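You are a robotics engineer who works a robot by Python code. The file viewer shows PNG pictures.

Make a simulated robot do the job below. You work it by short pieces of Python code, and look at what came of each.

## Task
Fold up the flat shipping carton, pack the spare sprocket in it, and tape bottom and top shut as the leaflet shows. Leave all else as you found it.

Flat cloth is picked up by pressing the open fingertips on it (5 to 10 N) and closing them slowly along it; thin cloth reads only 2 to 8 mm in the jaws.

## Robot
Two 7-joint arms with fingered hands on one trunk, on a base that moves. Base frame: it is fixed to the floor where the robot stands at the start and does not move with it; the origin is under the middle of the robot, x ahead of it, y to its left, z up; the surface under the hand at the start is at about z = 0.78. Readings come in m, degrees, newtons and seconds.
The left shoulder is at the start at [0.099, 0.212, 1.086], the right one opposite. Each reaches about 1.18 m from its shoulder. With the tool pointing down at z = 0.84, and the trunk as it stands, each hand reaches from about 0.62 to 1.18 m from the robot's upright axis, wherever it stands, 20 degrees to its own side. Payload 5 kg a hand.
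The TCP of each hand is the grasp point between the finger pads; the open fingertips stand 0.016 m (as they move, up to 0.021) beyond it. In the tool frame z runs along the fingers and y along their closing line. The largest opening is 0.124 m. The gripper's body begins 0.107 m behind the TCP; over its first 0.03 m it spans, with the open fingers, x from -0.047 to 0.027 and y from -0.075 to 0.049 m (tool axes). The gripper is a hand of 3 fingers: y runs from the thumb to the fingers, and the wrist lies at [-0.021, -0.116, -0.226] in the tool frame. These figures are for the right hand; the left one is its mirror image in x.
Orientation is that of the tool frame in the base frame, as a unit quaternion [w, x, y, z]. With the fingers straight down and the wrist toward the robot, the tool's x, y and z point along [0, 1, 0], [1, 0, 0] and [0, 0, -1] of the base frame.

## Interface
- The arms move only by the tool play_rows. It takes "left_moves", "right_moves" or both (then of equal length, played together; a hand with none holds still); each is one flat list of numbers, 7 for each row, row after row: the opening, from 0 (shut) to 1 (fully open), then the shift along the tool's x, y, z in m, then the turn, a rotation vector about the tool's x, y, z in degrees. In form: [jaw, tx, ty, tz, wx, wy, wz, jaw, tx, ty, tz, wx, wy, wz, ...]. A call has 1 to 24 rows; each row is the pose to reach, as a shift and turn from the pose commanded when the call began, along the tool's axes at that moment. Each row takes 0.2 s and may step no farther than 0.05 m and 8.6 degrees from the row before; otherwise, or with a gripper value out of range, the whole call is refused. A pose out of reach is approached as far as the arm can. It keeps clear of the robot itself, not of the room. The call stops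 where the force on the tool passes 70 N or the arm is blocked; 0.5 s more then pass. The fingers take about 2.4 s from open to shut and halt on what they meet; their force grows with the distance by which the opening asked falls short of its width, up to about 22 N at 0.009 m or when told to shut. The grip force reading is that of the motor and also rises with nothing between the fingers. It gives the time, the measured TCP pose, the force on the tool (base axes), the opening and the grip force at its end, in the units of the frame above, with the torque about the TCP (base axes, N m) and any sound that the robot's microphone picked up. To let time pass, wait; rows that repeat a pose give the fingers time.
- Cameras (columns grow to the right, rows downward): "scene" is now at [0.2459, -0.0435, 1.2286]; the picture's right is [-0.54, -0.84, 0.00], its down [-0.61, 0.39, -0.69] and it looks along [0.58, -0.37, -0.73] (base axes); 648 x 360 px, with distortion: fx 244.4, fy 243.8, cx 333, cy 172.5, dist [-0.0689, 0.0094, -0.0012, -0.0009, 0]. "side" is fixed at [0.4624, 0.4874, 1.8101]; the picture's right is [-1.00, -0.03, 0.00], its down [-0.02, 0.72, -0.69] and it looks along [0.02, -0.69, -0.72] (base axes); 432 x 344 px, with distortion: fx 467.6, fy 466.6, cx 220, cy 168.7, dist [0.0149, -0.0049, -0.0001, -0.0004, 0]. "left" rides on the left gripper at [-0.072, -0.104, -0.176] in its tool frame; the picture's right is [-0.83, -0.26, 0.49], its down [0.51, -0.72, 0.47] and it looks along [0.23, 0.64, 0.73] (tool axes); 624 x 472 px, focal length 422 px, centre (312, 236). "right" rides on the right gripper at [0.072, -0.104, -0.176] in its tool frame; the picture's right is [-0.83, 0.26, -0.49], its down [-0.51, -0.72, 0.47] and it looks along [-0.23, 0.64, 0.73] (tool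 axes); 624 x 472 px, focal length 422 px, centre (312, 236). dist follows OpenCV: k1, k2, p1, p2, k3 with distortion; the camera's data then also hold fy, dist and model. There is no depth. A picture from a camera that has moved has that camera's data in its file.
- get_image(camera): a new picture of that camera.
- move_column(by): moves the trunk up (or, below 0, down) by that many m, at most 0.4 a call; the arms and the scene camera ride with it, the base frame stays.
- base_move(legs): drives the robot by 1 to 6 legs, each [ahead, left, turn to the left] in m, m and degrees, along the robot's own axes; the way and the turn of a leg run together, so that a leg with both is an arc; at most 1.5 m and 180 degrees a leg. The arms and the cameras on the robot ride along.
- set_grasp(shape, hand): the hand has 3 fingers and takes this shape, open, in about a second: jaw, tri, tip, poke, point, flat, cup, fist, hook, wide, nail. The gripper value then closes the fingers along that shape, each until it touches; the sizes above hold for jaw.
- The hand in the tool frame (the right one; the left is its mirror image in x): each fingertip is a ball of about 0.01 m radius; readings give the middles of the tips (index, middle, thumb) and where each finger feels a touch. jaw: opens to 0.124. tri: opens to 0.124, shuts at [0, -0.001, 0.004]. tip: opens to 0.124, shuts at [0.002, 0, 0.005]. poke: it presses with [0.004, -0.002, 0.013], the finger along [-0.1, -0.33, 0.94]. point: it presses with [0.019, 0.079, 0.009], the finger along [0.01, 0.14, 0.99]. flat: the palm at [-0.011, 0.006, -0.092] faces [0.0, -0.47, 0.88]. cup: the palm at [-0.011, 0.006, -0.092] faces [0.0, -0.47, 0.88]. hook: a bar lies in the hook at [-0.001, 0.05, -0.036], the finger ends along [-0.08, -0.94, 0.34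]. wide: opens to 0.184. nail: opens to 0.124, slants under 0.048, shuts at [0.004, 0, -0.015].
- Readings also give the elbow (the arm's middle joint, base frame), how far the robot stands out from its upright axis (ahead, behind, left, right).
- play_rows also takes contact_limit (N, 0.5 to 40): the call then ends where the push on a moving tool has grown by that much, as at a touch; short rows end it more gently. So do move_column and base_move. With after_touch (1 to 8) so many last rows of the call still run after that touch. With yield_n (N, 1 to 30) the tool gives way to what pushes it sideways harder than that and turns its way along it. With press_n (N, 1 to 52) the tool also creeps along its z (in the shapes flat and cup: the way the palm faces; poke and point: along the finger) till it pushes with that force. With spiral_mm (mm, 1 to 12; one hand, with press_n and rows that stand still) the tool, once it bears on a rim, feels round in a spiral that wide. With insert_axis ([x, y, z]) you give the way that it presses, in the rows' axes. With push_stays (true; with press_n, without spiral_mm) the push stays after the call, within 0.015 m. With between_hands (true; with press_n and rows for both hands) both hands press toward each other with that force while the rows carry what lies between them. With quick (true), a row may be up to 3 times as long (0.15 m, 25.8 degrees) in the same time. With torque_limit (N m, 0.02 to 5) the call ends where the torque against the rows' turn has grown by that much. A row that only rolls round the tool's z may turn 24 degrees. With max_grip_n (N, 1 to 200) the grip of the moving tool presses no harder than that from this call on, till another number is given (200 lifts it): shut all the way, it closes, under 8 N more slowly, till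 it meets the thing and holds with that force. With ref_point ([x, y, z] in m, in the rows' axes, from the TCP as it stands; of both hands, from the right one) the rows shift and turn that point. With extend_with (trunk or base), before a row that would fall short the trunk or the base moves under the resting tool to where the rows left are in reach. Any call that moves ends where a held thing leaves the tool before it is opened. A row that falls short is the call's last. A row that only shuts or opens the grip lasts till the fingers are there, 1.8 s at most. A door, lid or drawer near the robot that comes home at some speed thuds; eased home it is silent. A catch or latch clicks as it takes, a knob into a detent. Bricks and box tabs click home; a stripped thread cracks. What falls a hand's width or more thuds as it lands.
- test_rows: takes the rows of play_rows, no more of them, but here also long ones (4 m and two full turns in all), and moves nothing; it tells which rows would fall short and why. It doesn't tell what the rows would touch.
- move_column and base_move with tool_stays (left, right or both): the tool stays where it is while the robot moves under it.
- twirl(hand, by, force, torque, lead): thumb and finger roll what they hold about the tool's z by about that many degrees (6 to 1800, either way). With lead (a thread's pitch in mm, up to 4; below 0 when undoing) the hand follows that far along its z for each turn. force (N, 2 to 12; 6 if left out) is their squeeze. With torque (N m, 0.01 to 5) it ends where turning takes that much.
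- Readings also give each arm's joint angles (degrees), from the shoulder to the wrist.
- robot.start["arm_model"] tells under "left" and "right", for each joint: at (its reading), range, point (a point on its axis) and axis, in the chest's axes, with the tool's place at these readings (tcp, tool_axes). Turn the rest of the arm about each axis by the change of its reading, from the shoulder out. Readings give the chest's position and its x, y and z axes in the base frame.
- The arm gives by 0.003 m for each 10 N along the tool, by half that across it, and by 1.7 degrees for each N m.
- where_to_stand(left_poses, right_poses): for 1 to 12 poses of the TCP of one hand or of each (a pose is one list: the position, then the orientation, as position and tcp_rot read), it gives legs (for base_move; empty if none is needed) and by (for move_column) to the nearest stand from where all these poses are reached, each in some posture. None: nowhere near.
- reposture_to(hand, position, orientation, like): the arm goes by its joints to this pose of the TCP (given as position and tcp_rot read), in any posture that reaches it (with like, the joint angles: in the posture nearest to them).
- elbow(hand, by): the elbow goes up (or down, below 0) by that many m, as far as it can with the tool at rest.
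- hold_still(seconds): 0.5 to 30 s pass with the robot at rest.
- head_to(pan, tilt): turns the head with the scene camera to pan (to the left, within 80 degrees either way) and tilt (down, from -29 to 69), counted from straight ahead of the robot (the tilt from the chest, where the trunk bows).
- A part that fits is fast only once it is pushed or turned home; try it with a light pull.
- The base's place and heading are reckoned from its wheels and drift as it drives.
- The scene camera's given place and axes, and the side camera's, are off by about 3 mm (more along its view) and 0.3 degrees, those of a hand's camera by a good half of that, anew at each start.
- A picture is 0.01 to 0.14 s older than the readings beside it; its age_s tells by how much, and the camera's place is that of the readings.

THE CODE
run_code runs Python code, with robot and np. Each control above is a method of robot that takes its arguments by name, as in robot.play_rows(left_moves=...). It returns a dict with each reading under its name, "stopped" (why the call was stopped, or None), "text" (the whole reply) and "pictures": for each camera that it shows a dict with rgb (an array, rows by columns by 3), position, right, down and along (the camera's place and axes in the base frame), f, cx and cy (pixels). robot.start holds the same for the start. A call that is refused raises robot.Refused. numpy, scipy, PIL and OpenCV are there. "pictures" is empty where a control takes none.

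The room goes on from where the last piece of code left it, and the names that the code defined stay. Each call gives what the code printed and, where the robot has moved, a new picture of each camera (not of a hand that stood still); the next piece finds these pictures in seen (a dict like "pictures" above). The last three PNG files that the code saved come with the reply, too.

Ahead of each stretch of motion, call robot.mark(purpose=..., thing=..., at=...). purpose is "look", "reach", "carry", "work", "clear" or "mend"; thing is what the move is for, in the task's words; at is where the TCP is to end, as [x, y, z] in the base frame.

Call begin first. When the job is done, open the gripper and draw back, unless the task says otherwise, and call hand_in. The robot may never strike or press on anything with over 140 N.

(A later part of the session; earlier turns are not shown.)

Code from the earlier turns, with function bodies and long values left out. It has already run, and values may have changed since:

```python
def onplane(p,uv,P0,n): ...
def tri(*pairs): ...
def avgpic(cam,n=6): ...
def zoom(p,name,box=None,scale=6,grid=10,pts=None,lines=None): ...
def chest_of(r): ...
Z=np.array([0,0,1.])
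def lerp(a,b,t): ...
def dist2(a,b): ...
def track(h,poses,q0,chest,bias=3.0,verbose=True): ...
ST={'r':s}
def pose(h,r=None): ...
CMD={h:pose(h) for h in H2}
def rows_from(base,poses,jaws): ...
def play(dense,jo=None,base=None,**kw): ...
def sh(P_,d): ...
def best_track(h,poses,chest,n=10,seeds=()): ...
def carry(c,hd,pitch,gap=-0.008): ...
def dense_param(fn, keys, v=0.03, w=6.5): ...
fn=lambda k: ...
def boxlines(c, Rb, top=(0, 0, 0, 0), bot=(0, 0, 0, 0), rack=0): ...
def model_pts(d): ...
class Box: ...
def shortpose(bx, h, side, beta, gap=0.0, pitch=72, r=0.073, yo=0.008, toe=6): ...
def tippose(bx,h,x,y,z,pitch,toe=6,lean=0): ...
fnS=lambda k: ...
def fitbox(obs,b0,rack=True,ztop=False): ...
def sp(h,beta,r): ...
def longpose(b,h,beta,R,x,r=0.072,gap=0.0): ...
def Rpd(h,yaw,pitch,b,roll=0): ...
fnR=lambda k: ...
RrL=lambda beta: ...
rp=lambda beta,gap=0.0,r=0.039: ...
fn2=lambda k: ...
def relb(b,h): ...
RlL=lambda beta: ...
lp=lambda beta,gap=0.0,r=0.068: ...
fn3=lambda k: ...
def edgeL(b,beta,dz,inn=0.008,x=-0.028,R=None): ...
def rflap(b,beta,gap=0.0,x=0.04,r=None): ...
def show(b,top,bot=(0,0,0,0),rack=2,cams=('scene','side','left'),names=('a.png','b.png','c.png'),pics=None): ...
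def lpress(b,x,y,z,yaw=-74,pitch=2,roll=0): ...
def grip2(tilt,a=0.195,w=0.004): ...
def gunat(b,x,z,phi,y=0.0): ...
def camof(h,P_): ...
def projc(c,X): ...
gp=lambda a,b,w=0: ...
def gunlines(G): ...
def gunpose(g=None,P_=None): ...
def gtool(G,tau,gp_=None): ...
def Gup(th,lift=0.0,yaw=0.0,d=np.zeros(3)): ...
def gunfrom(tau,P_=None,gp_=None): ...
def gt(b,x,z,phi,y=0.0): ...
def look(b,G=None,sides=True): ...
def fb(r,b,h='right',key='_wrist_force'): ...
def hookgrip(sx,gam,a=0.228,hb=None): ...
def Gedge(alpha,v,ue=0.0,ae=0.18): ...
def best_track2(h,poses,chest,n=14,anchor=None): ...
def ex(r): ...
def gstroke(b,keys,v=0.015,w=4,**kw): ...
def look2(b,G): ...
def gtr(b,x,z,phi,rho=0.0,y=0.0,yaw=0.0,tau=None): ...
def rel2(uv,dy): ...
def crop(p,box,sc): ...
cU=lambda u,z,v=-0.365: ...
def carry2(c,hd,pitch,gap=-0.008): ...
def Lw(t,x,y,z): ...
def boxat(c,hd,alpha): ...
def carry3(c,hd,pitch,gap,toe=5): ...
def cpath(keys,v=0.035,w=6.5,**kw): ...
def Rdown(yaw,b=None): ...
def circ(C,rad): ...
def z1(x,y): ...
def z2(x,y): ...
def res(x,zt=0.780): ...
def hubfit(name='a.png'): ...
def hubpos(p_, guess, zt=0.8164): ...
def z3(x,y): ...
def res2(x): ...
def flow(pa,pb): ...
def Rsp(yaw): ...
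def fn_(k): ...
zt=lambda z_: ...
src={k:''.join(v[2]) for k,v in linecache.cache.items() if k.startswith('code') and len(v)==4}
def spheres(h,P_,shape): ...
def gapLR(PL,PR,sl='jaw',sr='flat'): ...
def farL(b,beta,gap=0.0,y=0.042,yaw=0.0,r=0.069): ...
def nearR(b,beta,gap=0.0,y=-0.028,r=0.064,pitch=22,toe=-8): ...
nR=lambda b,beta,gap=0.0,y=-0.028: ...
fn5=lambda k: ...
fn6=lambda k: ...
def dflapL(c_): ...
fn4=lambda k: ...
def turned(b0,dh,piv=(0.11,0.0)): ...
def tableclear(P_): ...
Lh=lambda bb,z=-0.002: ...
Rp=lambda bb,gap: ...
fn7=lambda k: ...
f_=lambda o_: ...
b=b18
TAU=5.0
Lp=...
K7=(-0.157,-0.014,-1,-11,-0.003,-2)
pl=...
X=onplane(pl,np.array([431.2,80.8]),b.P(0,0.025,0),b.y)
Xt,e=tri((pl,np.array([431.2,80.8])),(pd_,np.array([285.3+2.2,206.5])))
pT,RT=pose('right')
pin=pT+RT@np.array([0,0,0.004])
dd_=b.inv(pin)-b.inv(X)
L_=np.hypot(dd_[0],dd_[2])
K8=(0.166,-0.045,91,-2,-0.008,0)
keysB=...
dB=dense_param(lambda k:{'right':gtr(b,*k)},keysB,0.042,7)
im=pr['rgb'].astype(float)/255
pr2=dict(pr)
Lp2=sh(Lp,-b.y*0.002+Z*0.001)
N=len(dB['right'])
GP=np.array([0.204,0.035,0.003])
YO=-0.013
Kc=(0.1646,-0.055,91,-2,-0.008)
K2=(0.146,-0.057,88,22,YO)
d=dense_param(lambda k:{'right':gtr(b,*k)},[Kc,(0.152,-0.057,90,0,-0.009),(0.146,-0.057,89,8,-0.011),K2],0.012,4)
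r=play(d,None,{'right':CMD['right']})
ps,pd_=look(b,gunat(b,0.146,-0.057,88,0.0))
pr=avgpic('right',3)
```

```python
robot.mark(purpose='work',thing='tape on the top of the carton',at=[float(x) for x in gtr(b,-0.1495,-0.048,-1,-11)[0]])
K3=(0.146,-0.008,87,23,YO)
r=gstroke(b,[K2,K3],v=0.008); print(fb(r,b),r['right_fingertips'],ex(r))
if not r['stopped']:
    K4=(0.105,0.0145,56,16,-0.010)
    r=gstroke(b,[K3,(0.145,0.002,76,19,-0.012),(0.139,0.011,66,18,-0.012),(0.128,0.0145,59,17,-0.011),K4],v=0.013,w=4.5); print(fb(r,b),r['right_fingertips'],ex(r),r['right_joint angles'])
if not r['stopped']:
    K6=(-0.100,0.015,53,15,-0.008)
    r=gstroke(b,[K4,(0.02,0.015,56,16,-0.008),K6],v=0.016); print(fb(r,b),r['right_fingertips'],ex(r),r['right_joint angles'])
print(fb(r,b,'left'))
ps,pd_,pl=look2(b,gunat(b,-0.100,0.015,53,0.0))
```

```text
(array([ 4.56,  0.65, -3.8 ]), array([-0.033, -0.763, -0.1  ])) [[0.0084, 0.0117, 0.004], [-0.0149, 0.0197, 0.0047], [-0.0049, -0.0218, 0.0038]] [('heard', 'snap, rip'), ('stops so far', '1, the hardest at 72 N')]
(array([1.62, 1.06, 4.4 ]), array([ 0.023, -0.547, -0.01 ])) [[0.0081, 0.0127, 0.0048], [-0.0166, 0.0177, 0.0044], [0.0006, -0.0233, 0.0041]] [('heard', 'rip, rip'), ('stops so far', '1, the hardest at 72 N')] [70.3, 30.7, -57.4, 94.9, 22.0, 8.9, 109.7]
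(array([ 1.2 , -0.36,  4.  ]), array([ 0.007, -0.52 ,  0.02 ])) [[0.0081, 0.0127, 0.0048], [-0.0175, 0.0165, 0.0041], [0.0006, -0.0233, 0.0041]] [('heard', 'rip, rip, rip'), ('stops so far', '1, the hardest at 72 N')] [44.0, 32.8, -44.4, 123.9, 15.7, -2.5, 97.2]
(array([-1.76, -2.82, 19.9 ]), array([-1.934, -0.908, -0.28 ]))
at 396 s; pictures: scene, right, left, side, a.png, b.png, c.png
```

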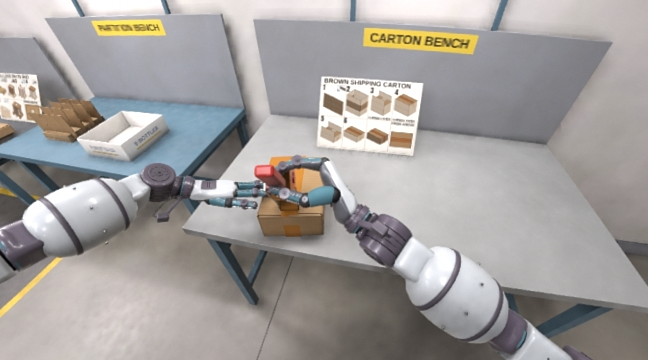

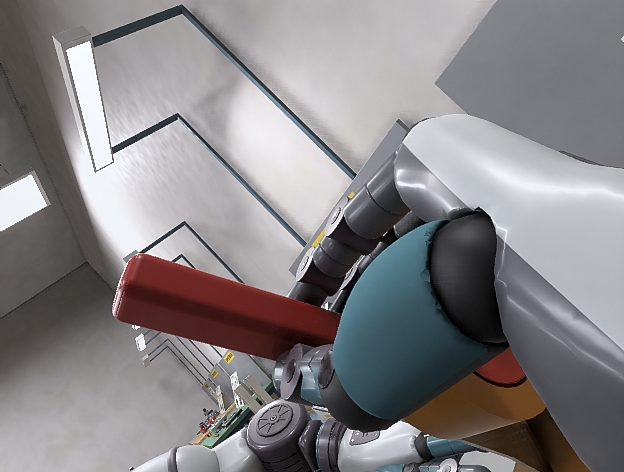

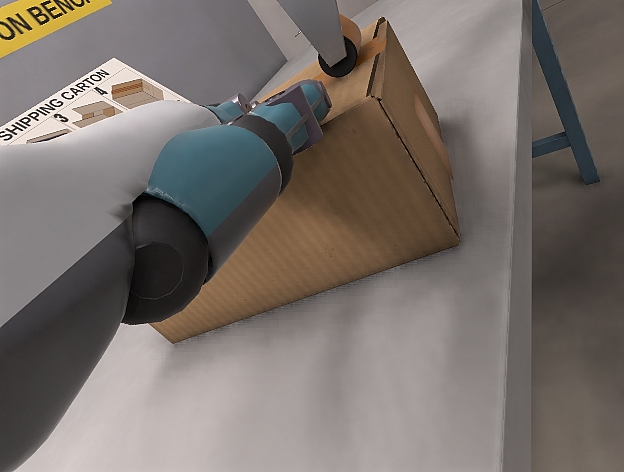

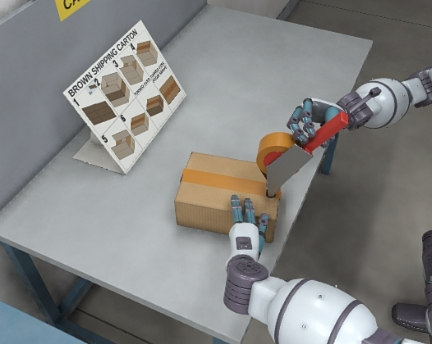

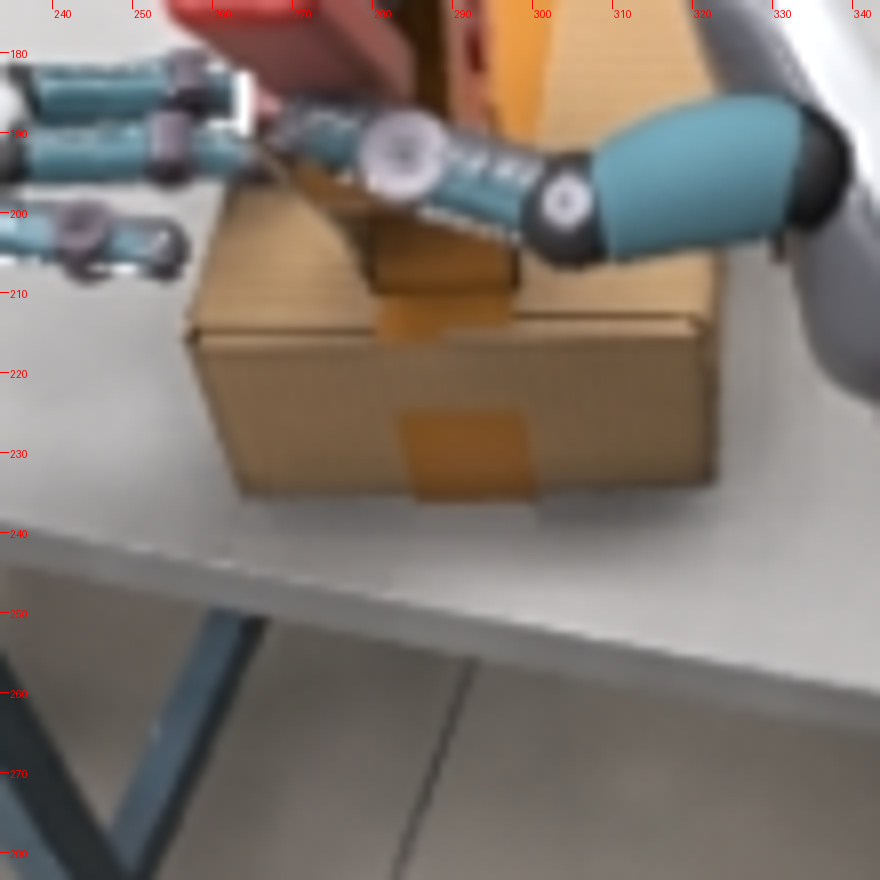

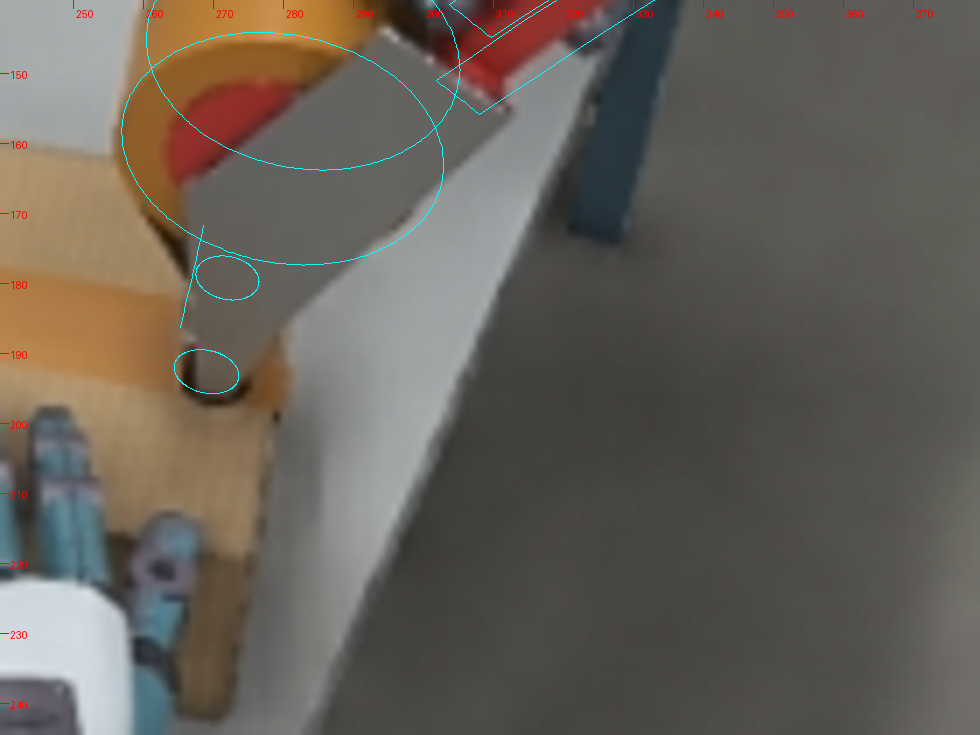

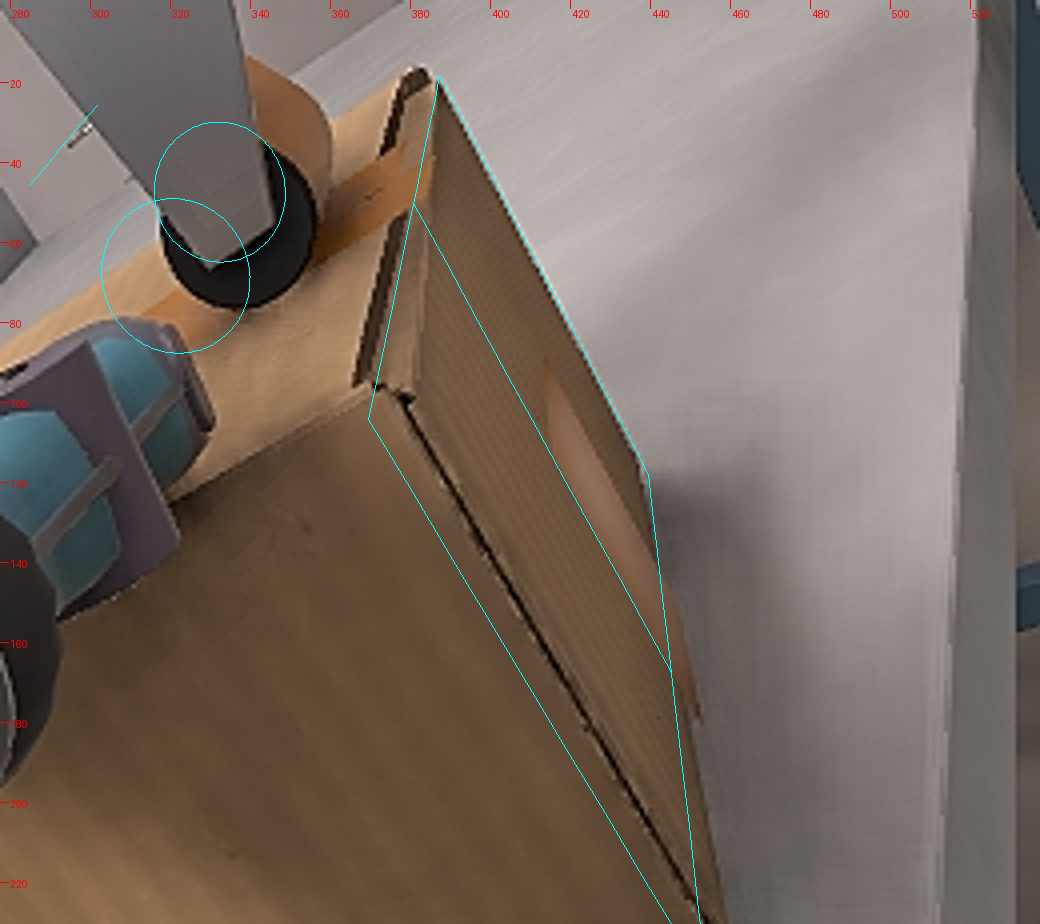

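```python
X=onplane(pl,np.array([337.2,56.8]),b.P(0,0.025,0),b.y); print('roller',np.round(b.inv(X),4))
for uv,yy in (((381.2,98.8),0.089),((387.3,18.7),-0.089)): print('wall top',np.round(b.inv(onplane(pl,np.array(uv,float),b.P(0,yy,0),b.y)),4))
pT,RT=pose('right'); pin=pT+RT@np.array([0,0,0.004]); print('pinch',np.round(b.inv(pin),4),'cmd',np.round(b.inv(CMD['right'][0]+CMD['right'][1]@np.array([0,0,0.004])),4))
dd_=b.inv(pin)-b.inv(X); L_=np.hypot(dd_[0],dd_[2]); print('len',L_,np.hypot(*GP[:2]),'angle',np.degrees(np.arctan2(dd_[2],-dd_[0]))-np.degrees(np.arctan2(GP[1],GP[0])))
```

```text
roller [-0.113   0.025   0.0161]
wall top [-0.1382  0.089  -0.0016]
wall top [-0.1333 -0.089   0.0005]
pinch [-0.1926 -0.0039  0.2029] cmd [-0.1948 -0.005   0.199 ]
len 0.20314172735553082 0.2069806754264755 angle 57.17592037095817
at 396 s; pictures: none, as the robot has not moved
```

```python
K6=(-0.100,0.015,53,15,-0.008,0); print(dist2(gtr(b,*K6),CMD['right']))
K7=(-0.119,0.015,12,-6,-0.005,-1)
keys=[K6,(-0.107,0.015,42,8,-0.007,0),(-0.114,0.015,27,0,-0.006,0),K7]
d=dense_param(lambda k:{'right':gtr(b,*k)},keys,0.03,5.5); print(len(d['right']))
tr=robot.test_rows(right_moves=rows_from(CMD['right'],d['right'],[0]*len(d['right'])))['text']; print(tr[:60])
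if tr.startswith('every row'):
    r=play(d,None,{'right':CMD['right']}); print(fb(r,b),r['right_fingertips'],ex(r),r['right_joint angles'],dist2(pose('right'),CMD['right'])); print(fb(r,b,'left'))
    ps,pd_,pl=look2(b,gunat(b,-0.119,0.015,12,0.0))
```

```text
(np.float64(0.0), np.float64(0.0))
13
every row is in reach
right fingertips at the last pose, as 
(array([ 0.61, -0.48, -2.2 ]), array([-0.005,  0.122, -0.03 ])) [[0.0081, 0.0127, 0.0048], [-0.0161, 0.0108, 0.0012], [0.0033, -0.0241, 0.0044]] [('heard', 'rip'), ('stops so far', '1, the hardest at 72 N')] [36.0, 29.4, -45.6, 110.3, -15.0, 48.0, 66.8] (np.float64(0.003710602537417331), np.float64(0.5025246387234887))
(array([-0.93, -2.85, 20.8 ]), array([-1.958, -0.893, -0.25 ]))
at 400 s; pictures: scene, right, left, side, a.png, b.png, c.png
```

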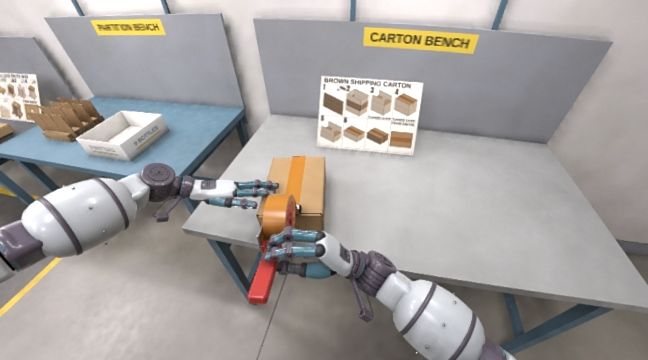

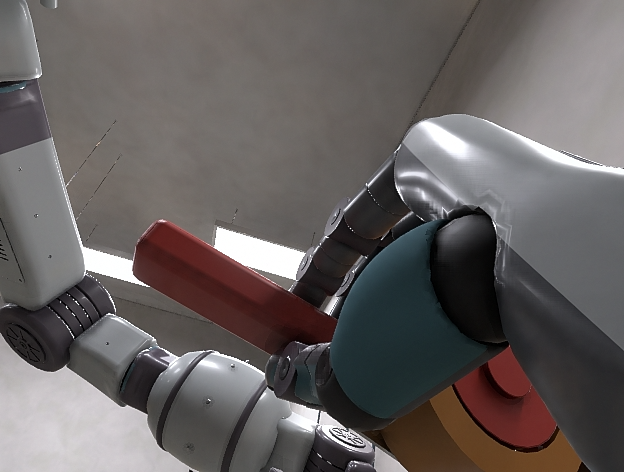

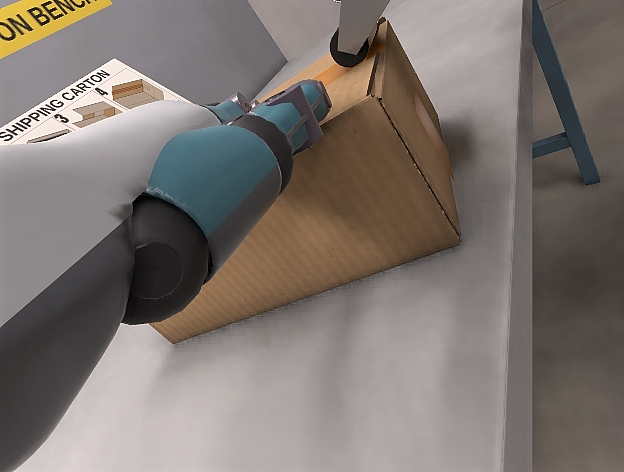

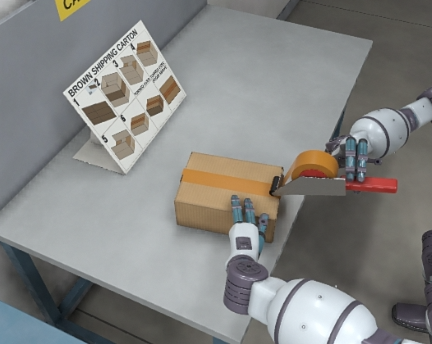

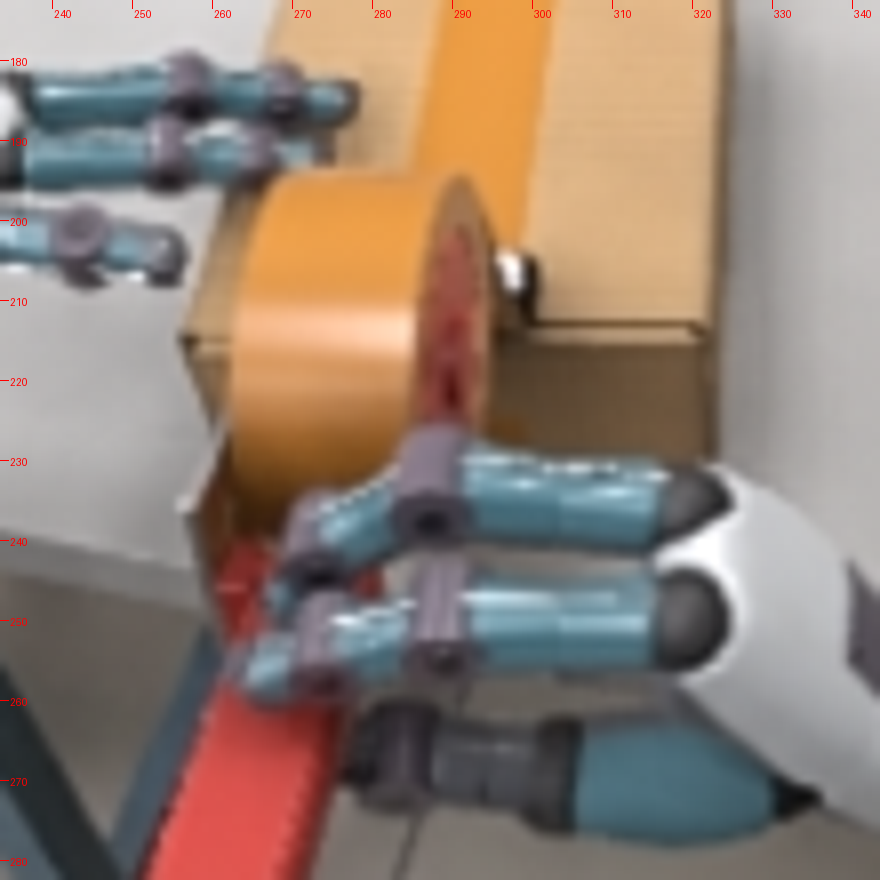

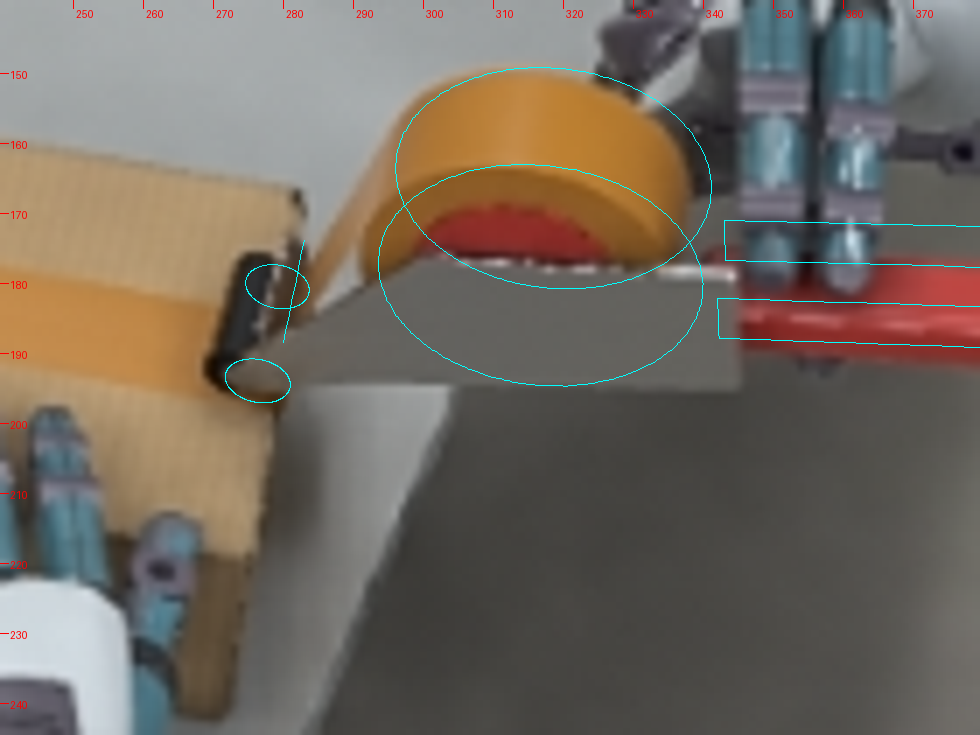

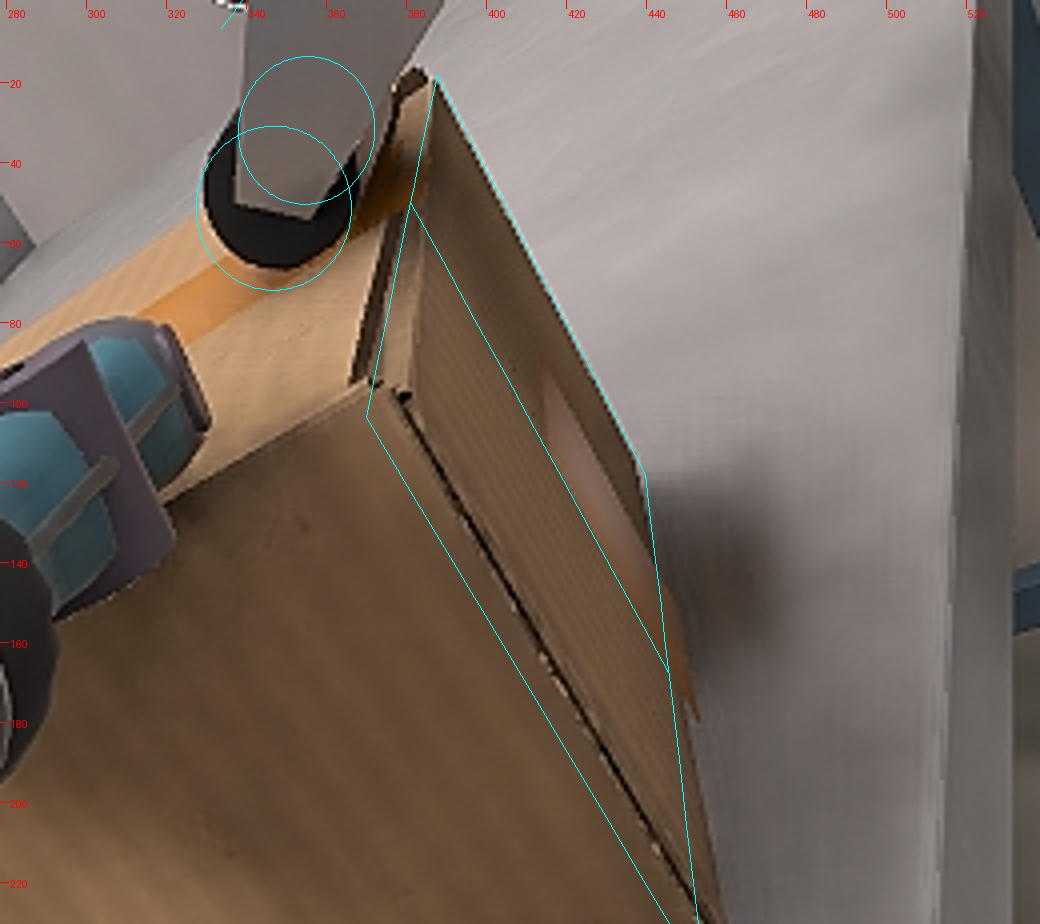

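```python
ks=sorted([k for k in src if k.startswith('code')],key=lambda k:int(k[4:]))
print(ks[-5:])
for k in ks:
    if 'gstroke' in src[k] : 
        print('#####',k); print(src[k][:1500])
ps,pd_,pl=look2(b,gunat(b,-0.120,0.015,12))
```

```text
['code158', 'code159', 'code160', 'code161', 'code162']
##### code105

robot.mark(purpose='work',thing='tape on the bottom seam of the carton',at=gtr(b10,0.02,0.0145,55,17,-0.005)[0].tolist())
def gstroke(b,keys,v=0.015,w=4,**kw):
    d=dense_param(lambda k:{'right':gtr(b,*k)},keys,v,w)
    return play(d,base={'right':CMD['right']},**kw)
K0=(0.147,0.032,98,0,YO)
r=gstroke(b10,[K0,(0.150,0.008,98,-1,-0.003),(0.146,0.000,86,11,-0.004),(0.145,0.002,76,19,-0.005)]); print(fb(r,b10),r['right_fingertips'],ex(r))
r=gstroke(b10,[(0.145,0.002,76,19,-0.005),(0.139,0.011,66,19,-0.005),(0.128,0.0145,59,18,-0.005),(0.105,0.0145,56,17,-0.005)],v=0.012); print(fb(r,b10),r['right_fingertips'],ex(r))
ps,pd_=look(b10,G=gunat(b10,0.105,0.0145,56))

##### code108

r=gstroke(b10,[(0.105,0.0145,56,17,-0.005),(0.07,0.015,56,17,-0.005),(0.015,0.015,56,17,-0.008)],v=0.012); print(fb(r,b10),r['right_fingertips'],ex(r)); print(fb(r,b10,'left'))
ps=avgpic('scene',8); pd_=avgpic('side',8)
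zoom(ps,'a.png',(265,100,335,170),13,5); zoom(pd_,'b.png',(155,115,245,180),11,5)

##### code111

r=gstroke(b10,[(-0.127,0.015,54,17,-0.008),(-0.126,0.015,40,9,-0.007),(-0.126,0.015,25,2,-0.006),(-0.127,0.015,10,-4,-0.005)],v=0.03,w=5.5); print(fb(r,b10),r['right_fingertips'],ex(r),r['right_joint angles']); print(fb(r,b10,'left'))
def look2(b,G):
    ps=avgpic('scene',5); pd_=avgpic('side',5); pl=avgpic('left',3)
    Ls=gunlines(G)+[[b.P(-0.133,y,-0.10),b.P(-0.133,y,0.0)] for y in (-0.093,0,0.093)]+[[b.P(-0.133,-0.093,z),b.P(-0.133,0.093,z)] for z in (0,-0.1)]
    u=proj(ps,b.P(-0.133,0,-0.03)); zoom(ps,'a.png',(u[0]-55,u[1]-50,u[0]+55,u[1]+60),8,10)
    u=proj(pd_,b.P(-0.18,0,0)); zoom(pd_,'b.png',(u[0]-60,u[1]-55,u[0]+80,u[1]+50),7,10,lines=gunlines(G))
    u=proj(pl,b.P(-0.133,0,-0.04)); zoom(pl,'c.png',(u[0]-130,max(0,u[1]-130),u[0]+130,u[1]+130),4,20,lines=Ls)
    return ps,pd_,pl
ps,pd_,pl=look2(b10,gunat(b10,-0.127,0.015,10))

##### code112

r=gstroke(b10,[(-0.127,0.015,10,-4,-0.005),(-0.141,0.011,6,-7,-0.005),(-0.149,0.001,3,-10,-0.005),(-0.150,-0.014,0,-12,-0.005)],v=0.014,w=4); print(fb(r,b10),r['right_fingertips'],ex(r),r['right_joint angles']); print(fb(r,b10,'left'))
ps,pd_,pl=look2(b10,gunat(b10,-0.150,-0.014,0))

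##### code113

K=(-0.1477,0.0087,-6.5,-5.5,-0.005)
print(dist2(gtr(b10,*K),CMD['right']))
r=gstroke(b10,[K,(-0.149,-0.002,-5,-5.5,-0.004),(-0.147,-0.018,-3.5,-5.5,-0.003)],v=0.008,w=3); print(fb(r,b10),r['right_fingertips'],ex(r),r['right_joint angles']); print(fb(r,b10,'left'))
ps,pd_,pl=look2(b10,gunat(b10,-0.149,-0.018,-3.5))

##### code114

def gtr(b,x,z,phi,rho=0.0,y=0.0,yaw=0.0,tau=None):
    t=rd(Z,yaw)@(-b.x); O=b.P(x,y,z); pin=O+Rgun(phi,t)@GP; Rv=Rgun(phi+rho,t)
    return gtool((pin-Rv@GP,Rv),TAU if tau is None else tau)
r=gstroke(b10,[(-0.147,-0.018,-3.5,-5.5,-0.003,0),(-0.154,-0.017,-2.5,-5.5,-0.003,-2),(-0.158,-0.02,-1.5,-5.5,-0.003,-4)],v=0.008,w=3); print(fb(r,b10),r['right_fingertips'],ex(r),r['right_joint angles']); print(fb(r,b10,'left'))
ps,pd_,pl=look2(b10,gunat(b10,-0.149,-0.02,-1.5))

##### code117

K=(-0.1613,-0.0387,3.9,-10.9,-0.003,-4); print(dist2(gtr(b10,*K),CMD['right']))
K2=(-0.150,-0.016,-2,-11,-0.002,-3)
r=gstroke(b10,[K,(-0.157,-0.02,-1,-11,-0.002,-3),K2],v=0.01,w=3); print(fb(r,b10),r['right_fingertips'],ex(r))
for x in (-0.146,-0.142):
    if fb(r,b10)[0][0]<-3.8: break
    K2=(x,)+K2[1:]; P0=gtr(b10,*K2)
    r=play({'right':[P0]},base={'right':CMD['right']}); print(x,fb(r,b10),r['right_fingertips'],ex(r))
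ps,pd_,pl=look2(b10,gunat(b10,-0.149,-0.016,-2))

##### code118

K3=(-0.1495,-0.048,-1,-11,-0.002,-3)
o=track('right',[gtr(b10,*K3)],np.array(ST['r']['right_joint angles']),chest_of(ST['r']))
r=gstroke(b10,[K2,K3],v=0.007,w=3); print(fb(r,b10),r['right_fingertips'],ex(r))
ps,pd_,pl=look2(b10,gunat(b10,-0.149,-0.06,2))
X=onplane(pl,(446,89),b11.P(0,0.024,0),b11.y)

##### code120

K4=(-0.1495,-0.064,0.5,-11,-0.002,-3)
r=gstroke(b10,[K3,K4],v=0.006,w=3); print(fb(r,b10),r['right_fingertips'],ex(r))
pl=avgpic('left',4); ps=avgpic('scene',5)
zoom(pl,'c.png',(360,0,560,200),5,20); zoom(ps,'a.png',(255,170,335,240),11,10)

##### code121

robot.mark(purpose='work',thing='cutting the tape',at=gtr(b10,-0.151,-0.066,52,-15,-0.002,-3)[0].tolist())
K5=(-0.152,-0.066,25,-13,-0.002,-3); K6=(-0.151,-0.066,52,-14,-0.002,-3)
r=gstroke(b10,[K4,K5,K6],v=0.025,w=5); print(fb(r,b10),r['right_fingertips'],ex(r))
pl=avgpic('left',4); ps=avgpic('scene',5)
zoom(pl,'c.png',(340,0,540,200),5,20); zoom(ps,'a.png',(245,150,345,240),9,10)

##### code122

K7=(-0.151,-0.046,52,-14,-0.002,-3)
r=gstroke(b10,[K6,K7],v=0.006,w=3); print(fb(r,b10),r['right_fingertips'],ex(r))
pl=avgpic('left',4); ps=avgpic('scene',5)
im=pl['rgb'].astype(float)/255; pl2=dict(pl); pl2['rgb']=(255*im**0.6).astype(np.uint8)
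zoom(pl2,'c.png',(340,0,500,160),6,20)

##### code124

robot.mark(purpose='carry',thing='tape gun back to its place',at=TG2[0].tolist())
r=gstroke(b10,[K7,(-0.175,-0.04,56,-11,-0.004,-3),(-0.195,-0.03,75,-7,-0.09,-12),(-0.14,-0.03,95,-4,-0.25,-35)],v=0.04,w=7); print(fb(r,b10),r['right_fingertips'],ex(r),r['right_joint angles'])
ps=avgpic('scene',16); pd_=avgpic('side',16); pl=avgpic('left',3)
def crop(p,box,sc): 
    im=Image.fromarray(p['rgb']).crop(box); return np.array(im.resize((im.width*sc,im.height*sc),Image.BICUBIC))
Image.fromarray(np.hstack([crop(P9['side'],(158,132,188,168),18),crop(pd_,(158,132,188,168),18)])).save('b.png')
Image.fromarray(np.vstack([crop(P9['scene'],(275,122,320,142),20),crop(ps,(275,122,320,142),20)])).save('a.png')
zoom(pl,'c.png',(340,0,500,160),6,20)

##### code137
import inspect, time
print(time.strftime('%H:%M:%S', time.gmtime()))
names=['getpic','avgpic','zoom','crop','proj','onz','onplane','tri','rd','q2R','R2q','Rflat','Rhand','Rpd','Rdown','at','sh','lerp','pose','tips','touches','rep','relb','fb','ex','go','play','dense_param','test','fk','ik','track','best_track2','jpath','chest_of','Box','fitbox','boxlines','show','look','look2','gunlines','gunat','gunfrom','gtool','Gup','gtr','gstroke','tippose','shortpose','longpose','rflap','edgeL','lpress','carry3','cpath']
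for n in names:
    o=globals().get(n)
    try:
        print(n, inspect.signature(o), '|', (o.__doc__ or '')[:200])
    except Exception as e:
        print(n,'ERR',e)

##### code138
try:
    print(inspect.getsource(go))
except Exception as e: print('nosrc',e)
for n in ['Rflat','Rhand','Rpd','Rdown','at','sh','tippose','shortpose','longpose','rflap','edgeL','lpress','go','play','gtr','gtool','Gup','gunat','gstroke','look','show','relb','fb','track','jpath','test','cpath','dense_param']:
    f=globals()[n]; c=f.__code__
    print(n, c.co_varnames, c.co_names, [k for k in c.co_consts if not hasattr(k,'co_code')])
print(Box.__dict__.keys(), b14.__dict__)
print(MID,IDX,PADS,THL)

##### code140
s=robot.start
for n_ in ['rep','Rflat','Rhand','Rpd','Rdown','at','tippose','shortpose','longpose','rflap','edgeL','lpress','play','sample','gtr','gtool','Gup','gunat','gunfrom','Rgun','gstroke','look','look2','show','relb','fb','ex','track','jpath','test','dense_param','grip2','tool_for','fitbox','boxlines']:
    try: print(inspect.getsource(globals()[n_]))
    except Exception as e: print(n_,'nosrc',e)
at 400 s; pictures: a.png, b.png, c.png
```

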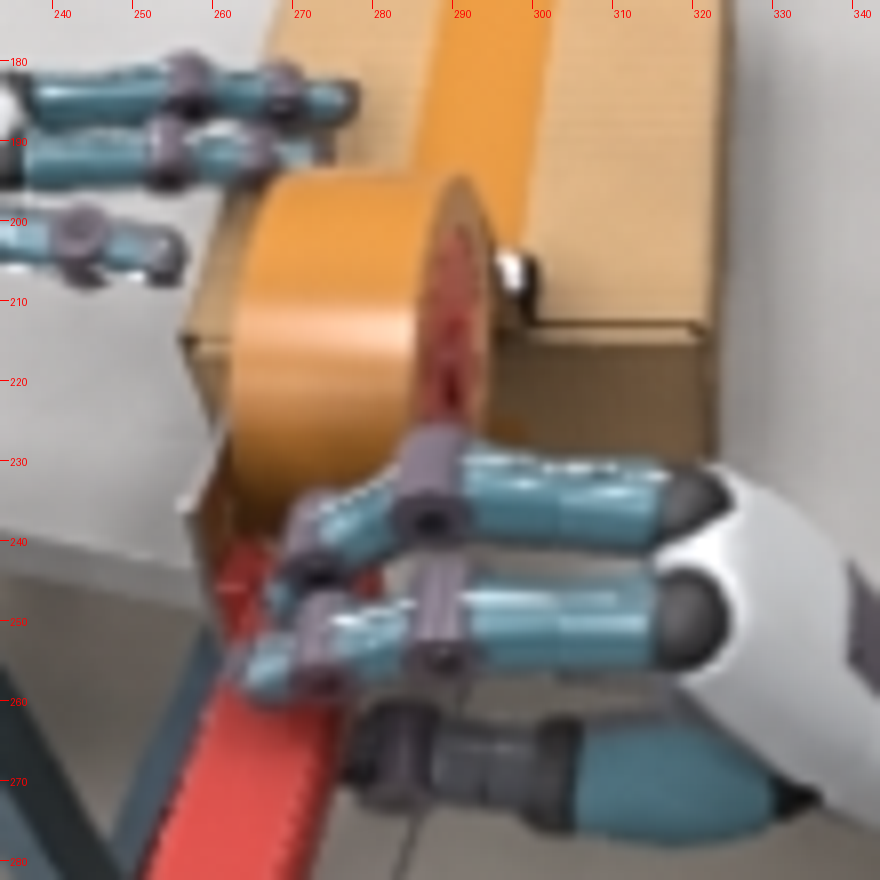

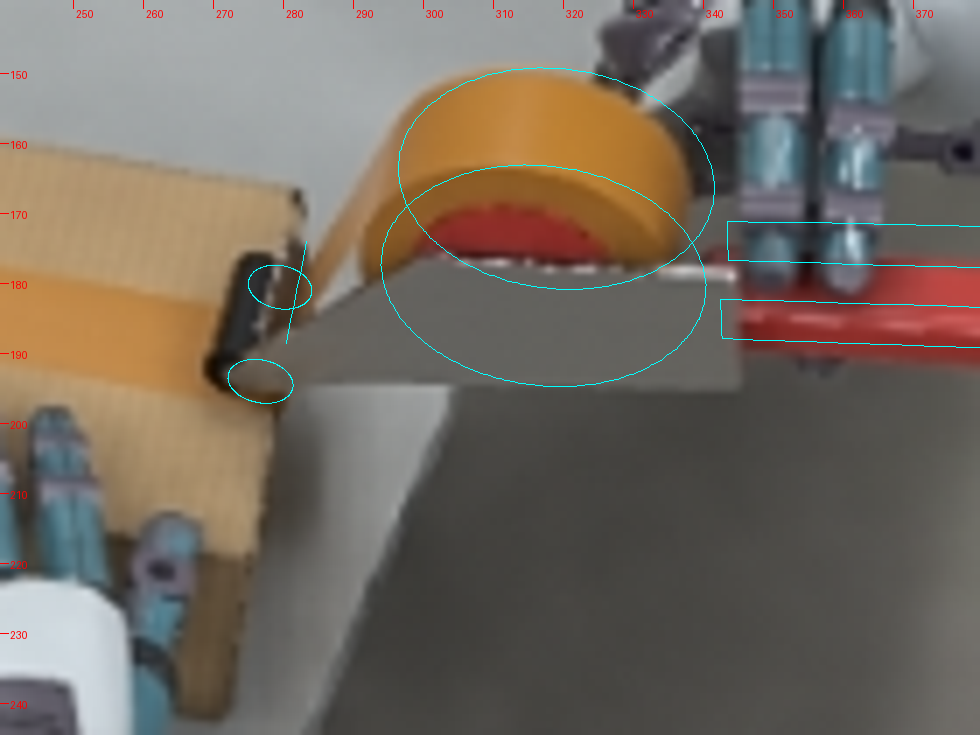

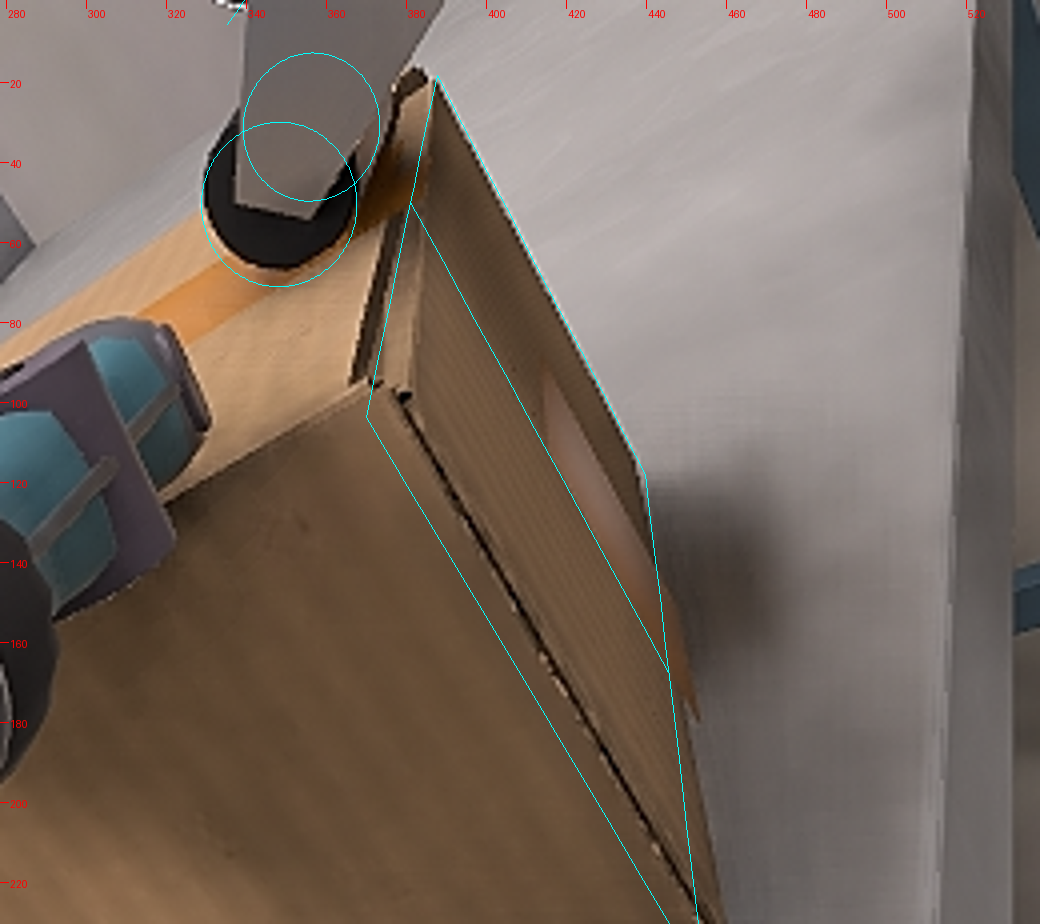

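```python
for k in ks[-8:]:
    print('#####',k); print(src[k][:1800])
print(K7, GP, TAU, fb(ST['r'],b), ST['r']['right_fingertips'])
```

```text
##### code155
Rs2=Rs@rd([1,0,0],-1.8)
HUB=tb(HC[0],HC[1],0.8045)
SP3=HUB-Rs@np.array([-0.001,0.0015,0])
robot.mark(purpose='mend',thing='spare sprocket',at=[float(x) for x in SP3])
p0=CMD['left'][0]; up=np.array([SP3[0],SP3[1],p0[2]+0.001])
dense={'left':[(p0+Z*0.001,Rs),(0.5*(p0+up),Rs),(up,Rs2),(up,Rs2),(up*0.75+SP3*0.25,Rs2),(up*0.35+SP3*0.65,Rs2),(up*0.08+SP3*0.92,Rs2),(SP3,Rs2)]}
r=play(dense,{'left':np.array([0.52]*8)},{'left':CMD['left']}); rep(r,('left',)); print(r['left_fingertips'], r.get('left_touch'))
if not r.get('left_touch') and not r['stopped']:
    rows=[]
    for j in (0.42,0.35,0.30): rows+=[j,0,0,0,0,0,0]
    r=robot.play_rows(left_moves=rows,max_grip_n=18); JAW['left']=0.30; rep(r,('left',)); print(r['left_fingertips'], r.get('left_touch'))
    ft=np.array(r['left_fingertips'])
    if abs(ft[2,0])<0.003 and r['left_width']>0.037:
        r=robot.play_rows(left_moves=[0.25,0,0,0,0,0,0]); JAW['left']=0.25; rep(r,('left',)); print(r['left_fingertips'], r.get('left_touch'))
pl7=hubfit()

##### code156
base_=CMD['left']; P1=sh(base_,Z*0.001)
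r=play({'left':[P1,P1,P1]},{'left':np.array([0.42,0.35,0.30])},{'left':base_},max_grip_n=18); rep(r,('left',)); print(r['left_fingertips'], r.get('left_touch'))
ft=np.array(r['left_fingertips'])
if abs(ft[2,0])<0.003 and r['left_width']>0.037:
    r=robot.play_rows(left_moves=[0.255,0,0,0,0,0,0]); JAW['left']=0.255; rep(r,('left',)); print(r['left_fingertips'], r.get('left_touch'))
pl7=hubfit()

##### code157
r=robot.play_rows(left_moves=[0.2,0,0,0,0,0,0]*3,max_grip_n=19); JAW['left']=0.2; rep(r,('left',)); print(r['left_fingertips'], r.get('left_touch'))
pl7=hubfit()

##### code158
robot.mark(purpose='carry',thing='spare sprocket',at=[float(x) for x in b14.P(0.025,0.008,-0.070)])
base_=CMD['left']
r=play({'left':[sh(base_,Z*z_) for z_ in (0.002,0.004,0.006,0.008,0.008,0.008,0.008,0.008)]},None,{'left':base_}); rep(r,('left',)); print(r['left_fingertips'], r.get('left_touch'))
pl8=hubfit()
Image.fromarray(np.clip(np.abs(pl8['rgb'].astype(float)-pl7['rgb'].astype(float))*4,0,255).astype(np.uint8)[190:472,160:460]).resize((900,846)).save('b.png')

##### code159
base_=CMD['left']
r=play({'left':[sh(base_,Z*z_) for z_ in (0.002,0.006,0.012,0.018,0.024,0.028,0.030)]},None,{'left':base_}); rep(r,('left',)); print(r['left_fingertips'], r.get('left_touch'))
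pl9=hubfit()
##### code160
##### code161
##### code162
import linecache
src={k:''.join(v[2]) for k,v in linecache.cache.items() if k.startswith('code') and len(v)==4}
print(len(src))
(-0.119, 0.015, 12, -6, -0.005, -1) [0.204 0.035 0.003] 5.0 (array([ 0.61, -0.48, -2.2 ]), array([-0.005,  0.122, -0.03 ])) [[0.0081, 0.0127, 0.0048], [-0.0161, 0.0108, 0.0012], [0.0033, -0.0241, 0.0044]]
at 400 s; pictures: none, as the robot has not moved
```

```python
import linecache
src={k:''.join(v[2]) for k,v in linecache.cache.items() if k.startswith('code') and len(v)==4}
ks=sorted(src,key=lambda k:int(k[4:]))
K8=(-0.152,-0.013,2,-14.5,-0.001,-2)
keys=[K7,(-0.135,0.0155,7,-9,-0.004,-1.3),(-0.149,0.006,4,-14,-0.002,-1.8),K8]
print([tableclear(gtr(b,*k)) for k in keys+[(-0.144,-0.05,1,-14.5,-0.001,-2),(-0.151,-0.046,53,-16,-0.001,-2)]])
d=dense_param(lambda k:{'right':gtr(b,*k)},keys,0.012,4); print(len(d['right']))
tr=robot.test_rows(right_moves=rows_from(CMD['right'],d['right'],[0]*len(d['right'])))['text']; print(tr[:200])
if tr.startswith('every row'):
    robot.mark(purpose='work',thing='tape on the top of the carton',at=[float(x) for x in gtr(b,-0.144,-0.05,1,-14.5,-0.001,-2)[0]])
    r=play(d,None,{'right':CMD['right']}); print(fb(r,b),r['right_fingertips'],ex(r),r['right_joint angles'],dist2(pose('right'),CMD['right'])); print(fb(r,b,'left'))
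    ps,pd_,pl=look2(b,gunat(b,-0.152,-0.013,2,0.0))
```

```text
[0.058, 0.057, 0.054, 0.046, 0.034, 0.098]
8
every row is in reach
right fingertips at the last pose, as now bent (base frame): [[0.099, -0.26, 0.923], [0.122, -0.267, 0.927], [0.111, -0.263, 0.888]]
(array([ 0.34, -0.64, -3.9 ]), array([-0.016,  0.365,  0.   ])) [[0.0069, 0.0146, 0.0053], [-0.0155, 0.0082, -0.0004], [0.0035, -0.025, 0.0051]] [('stops so far', '1, the hardest at 72 N')] [34.2, 28.4, -47.0, 105.9, -23.5, 59.8, 52.6] (np.float64(0.004039779209589451), np.float64(0.5764486900670959))
(array([-2.54, -1.05, 19.  ]), array([-1.954, -0.912, -0.28 ]))
at 402 s; pictures: scene, right, left, side, a.png, b.png, c.png
```

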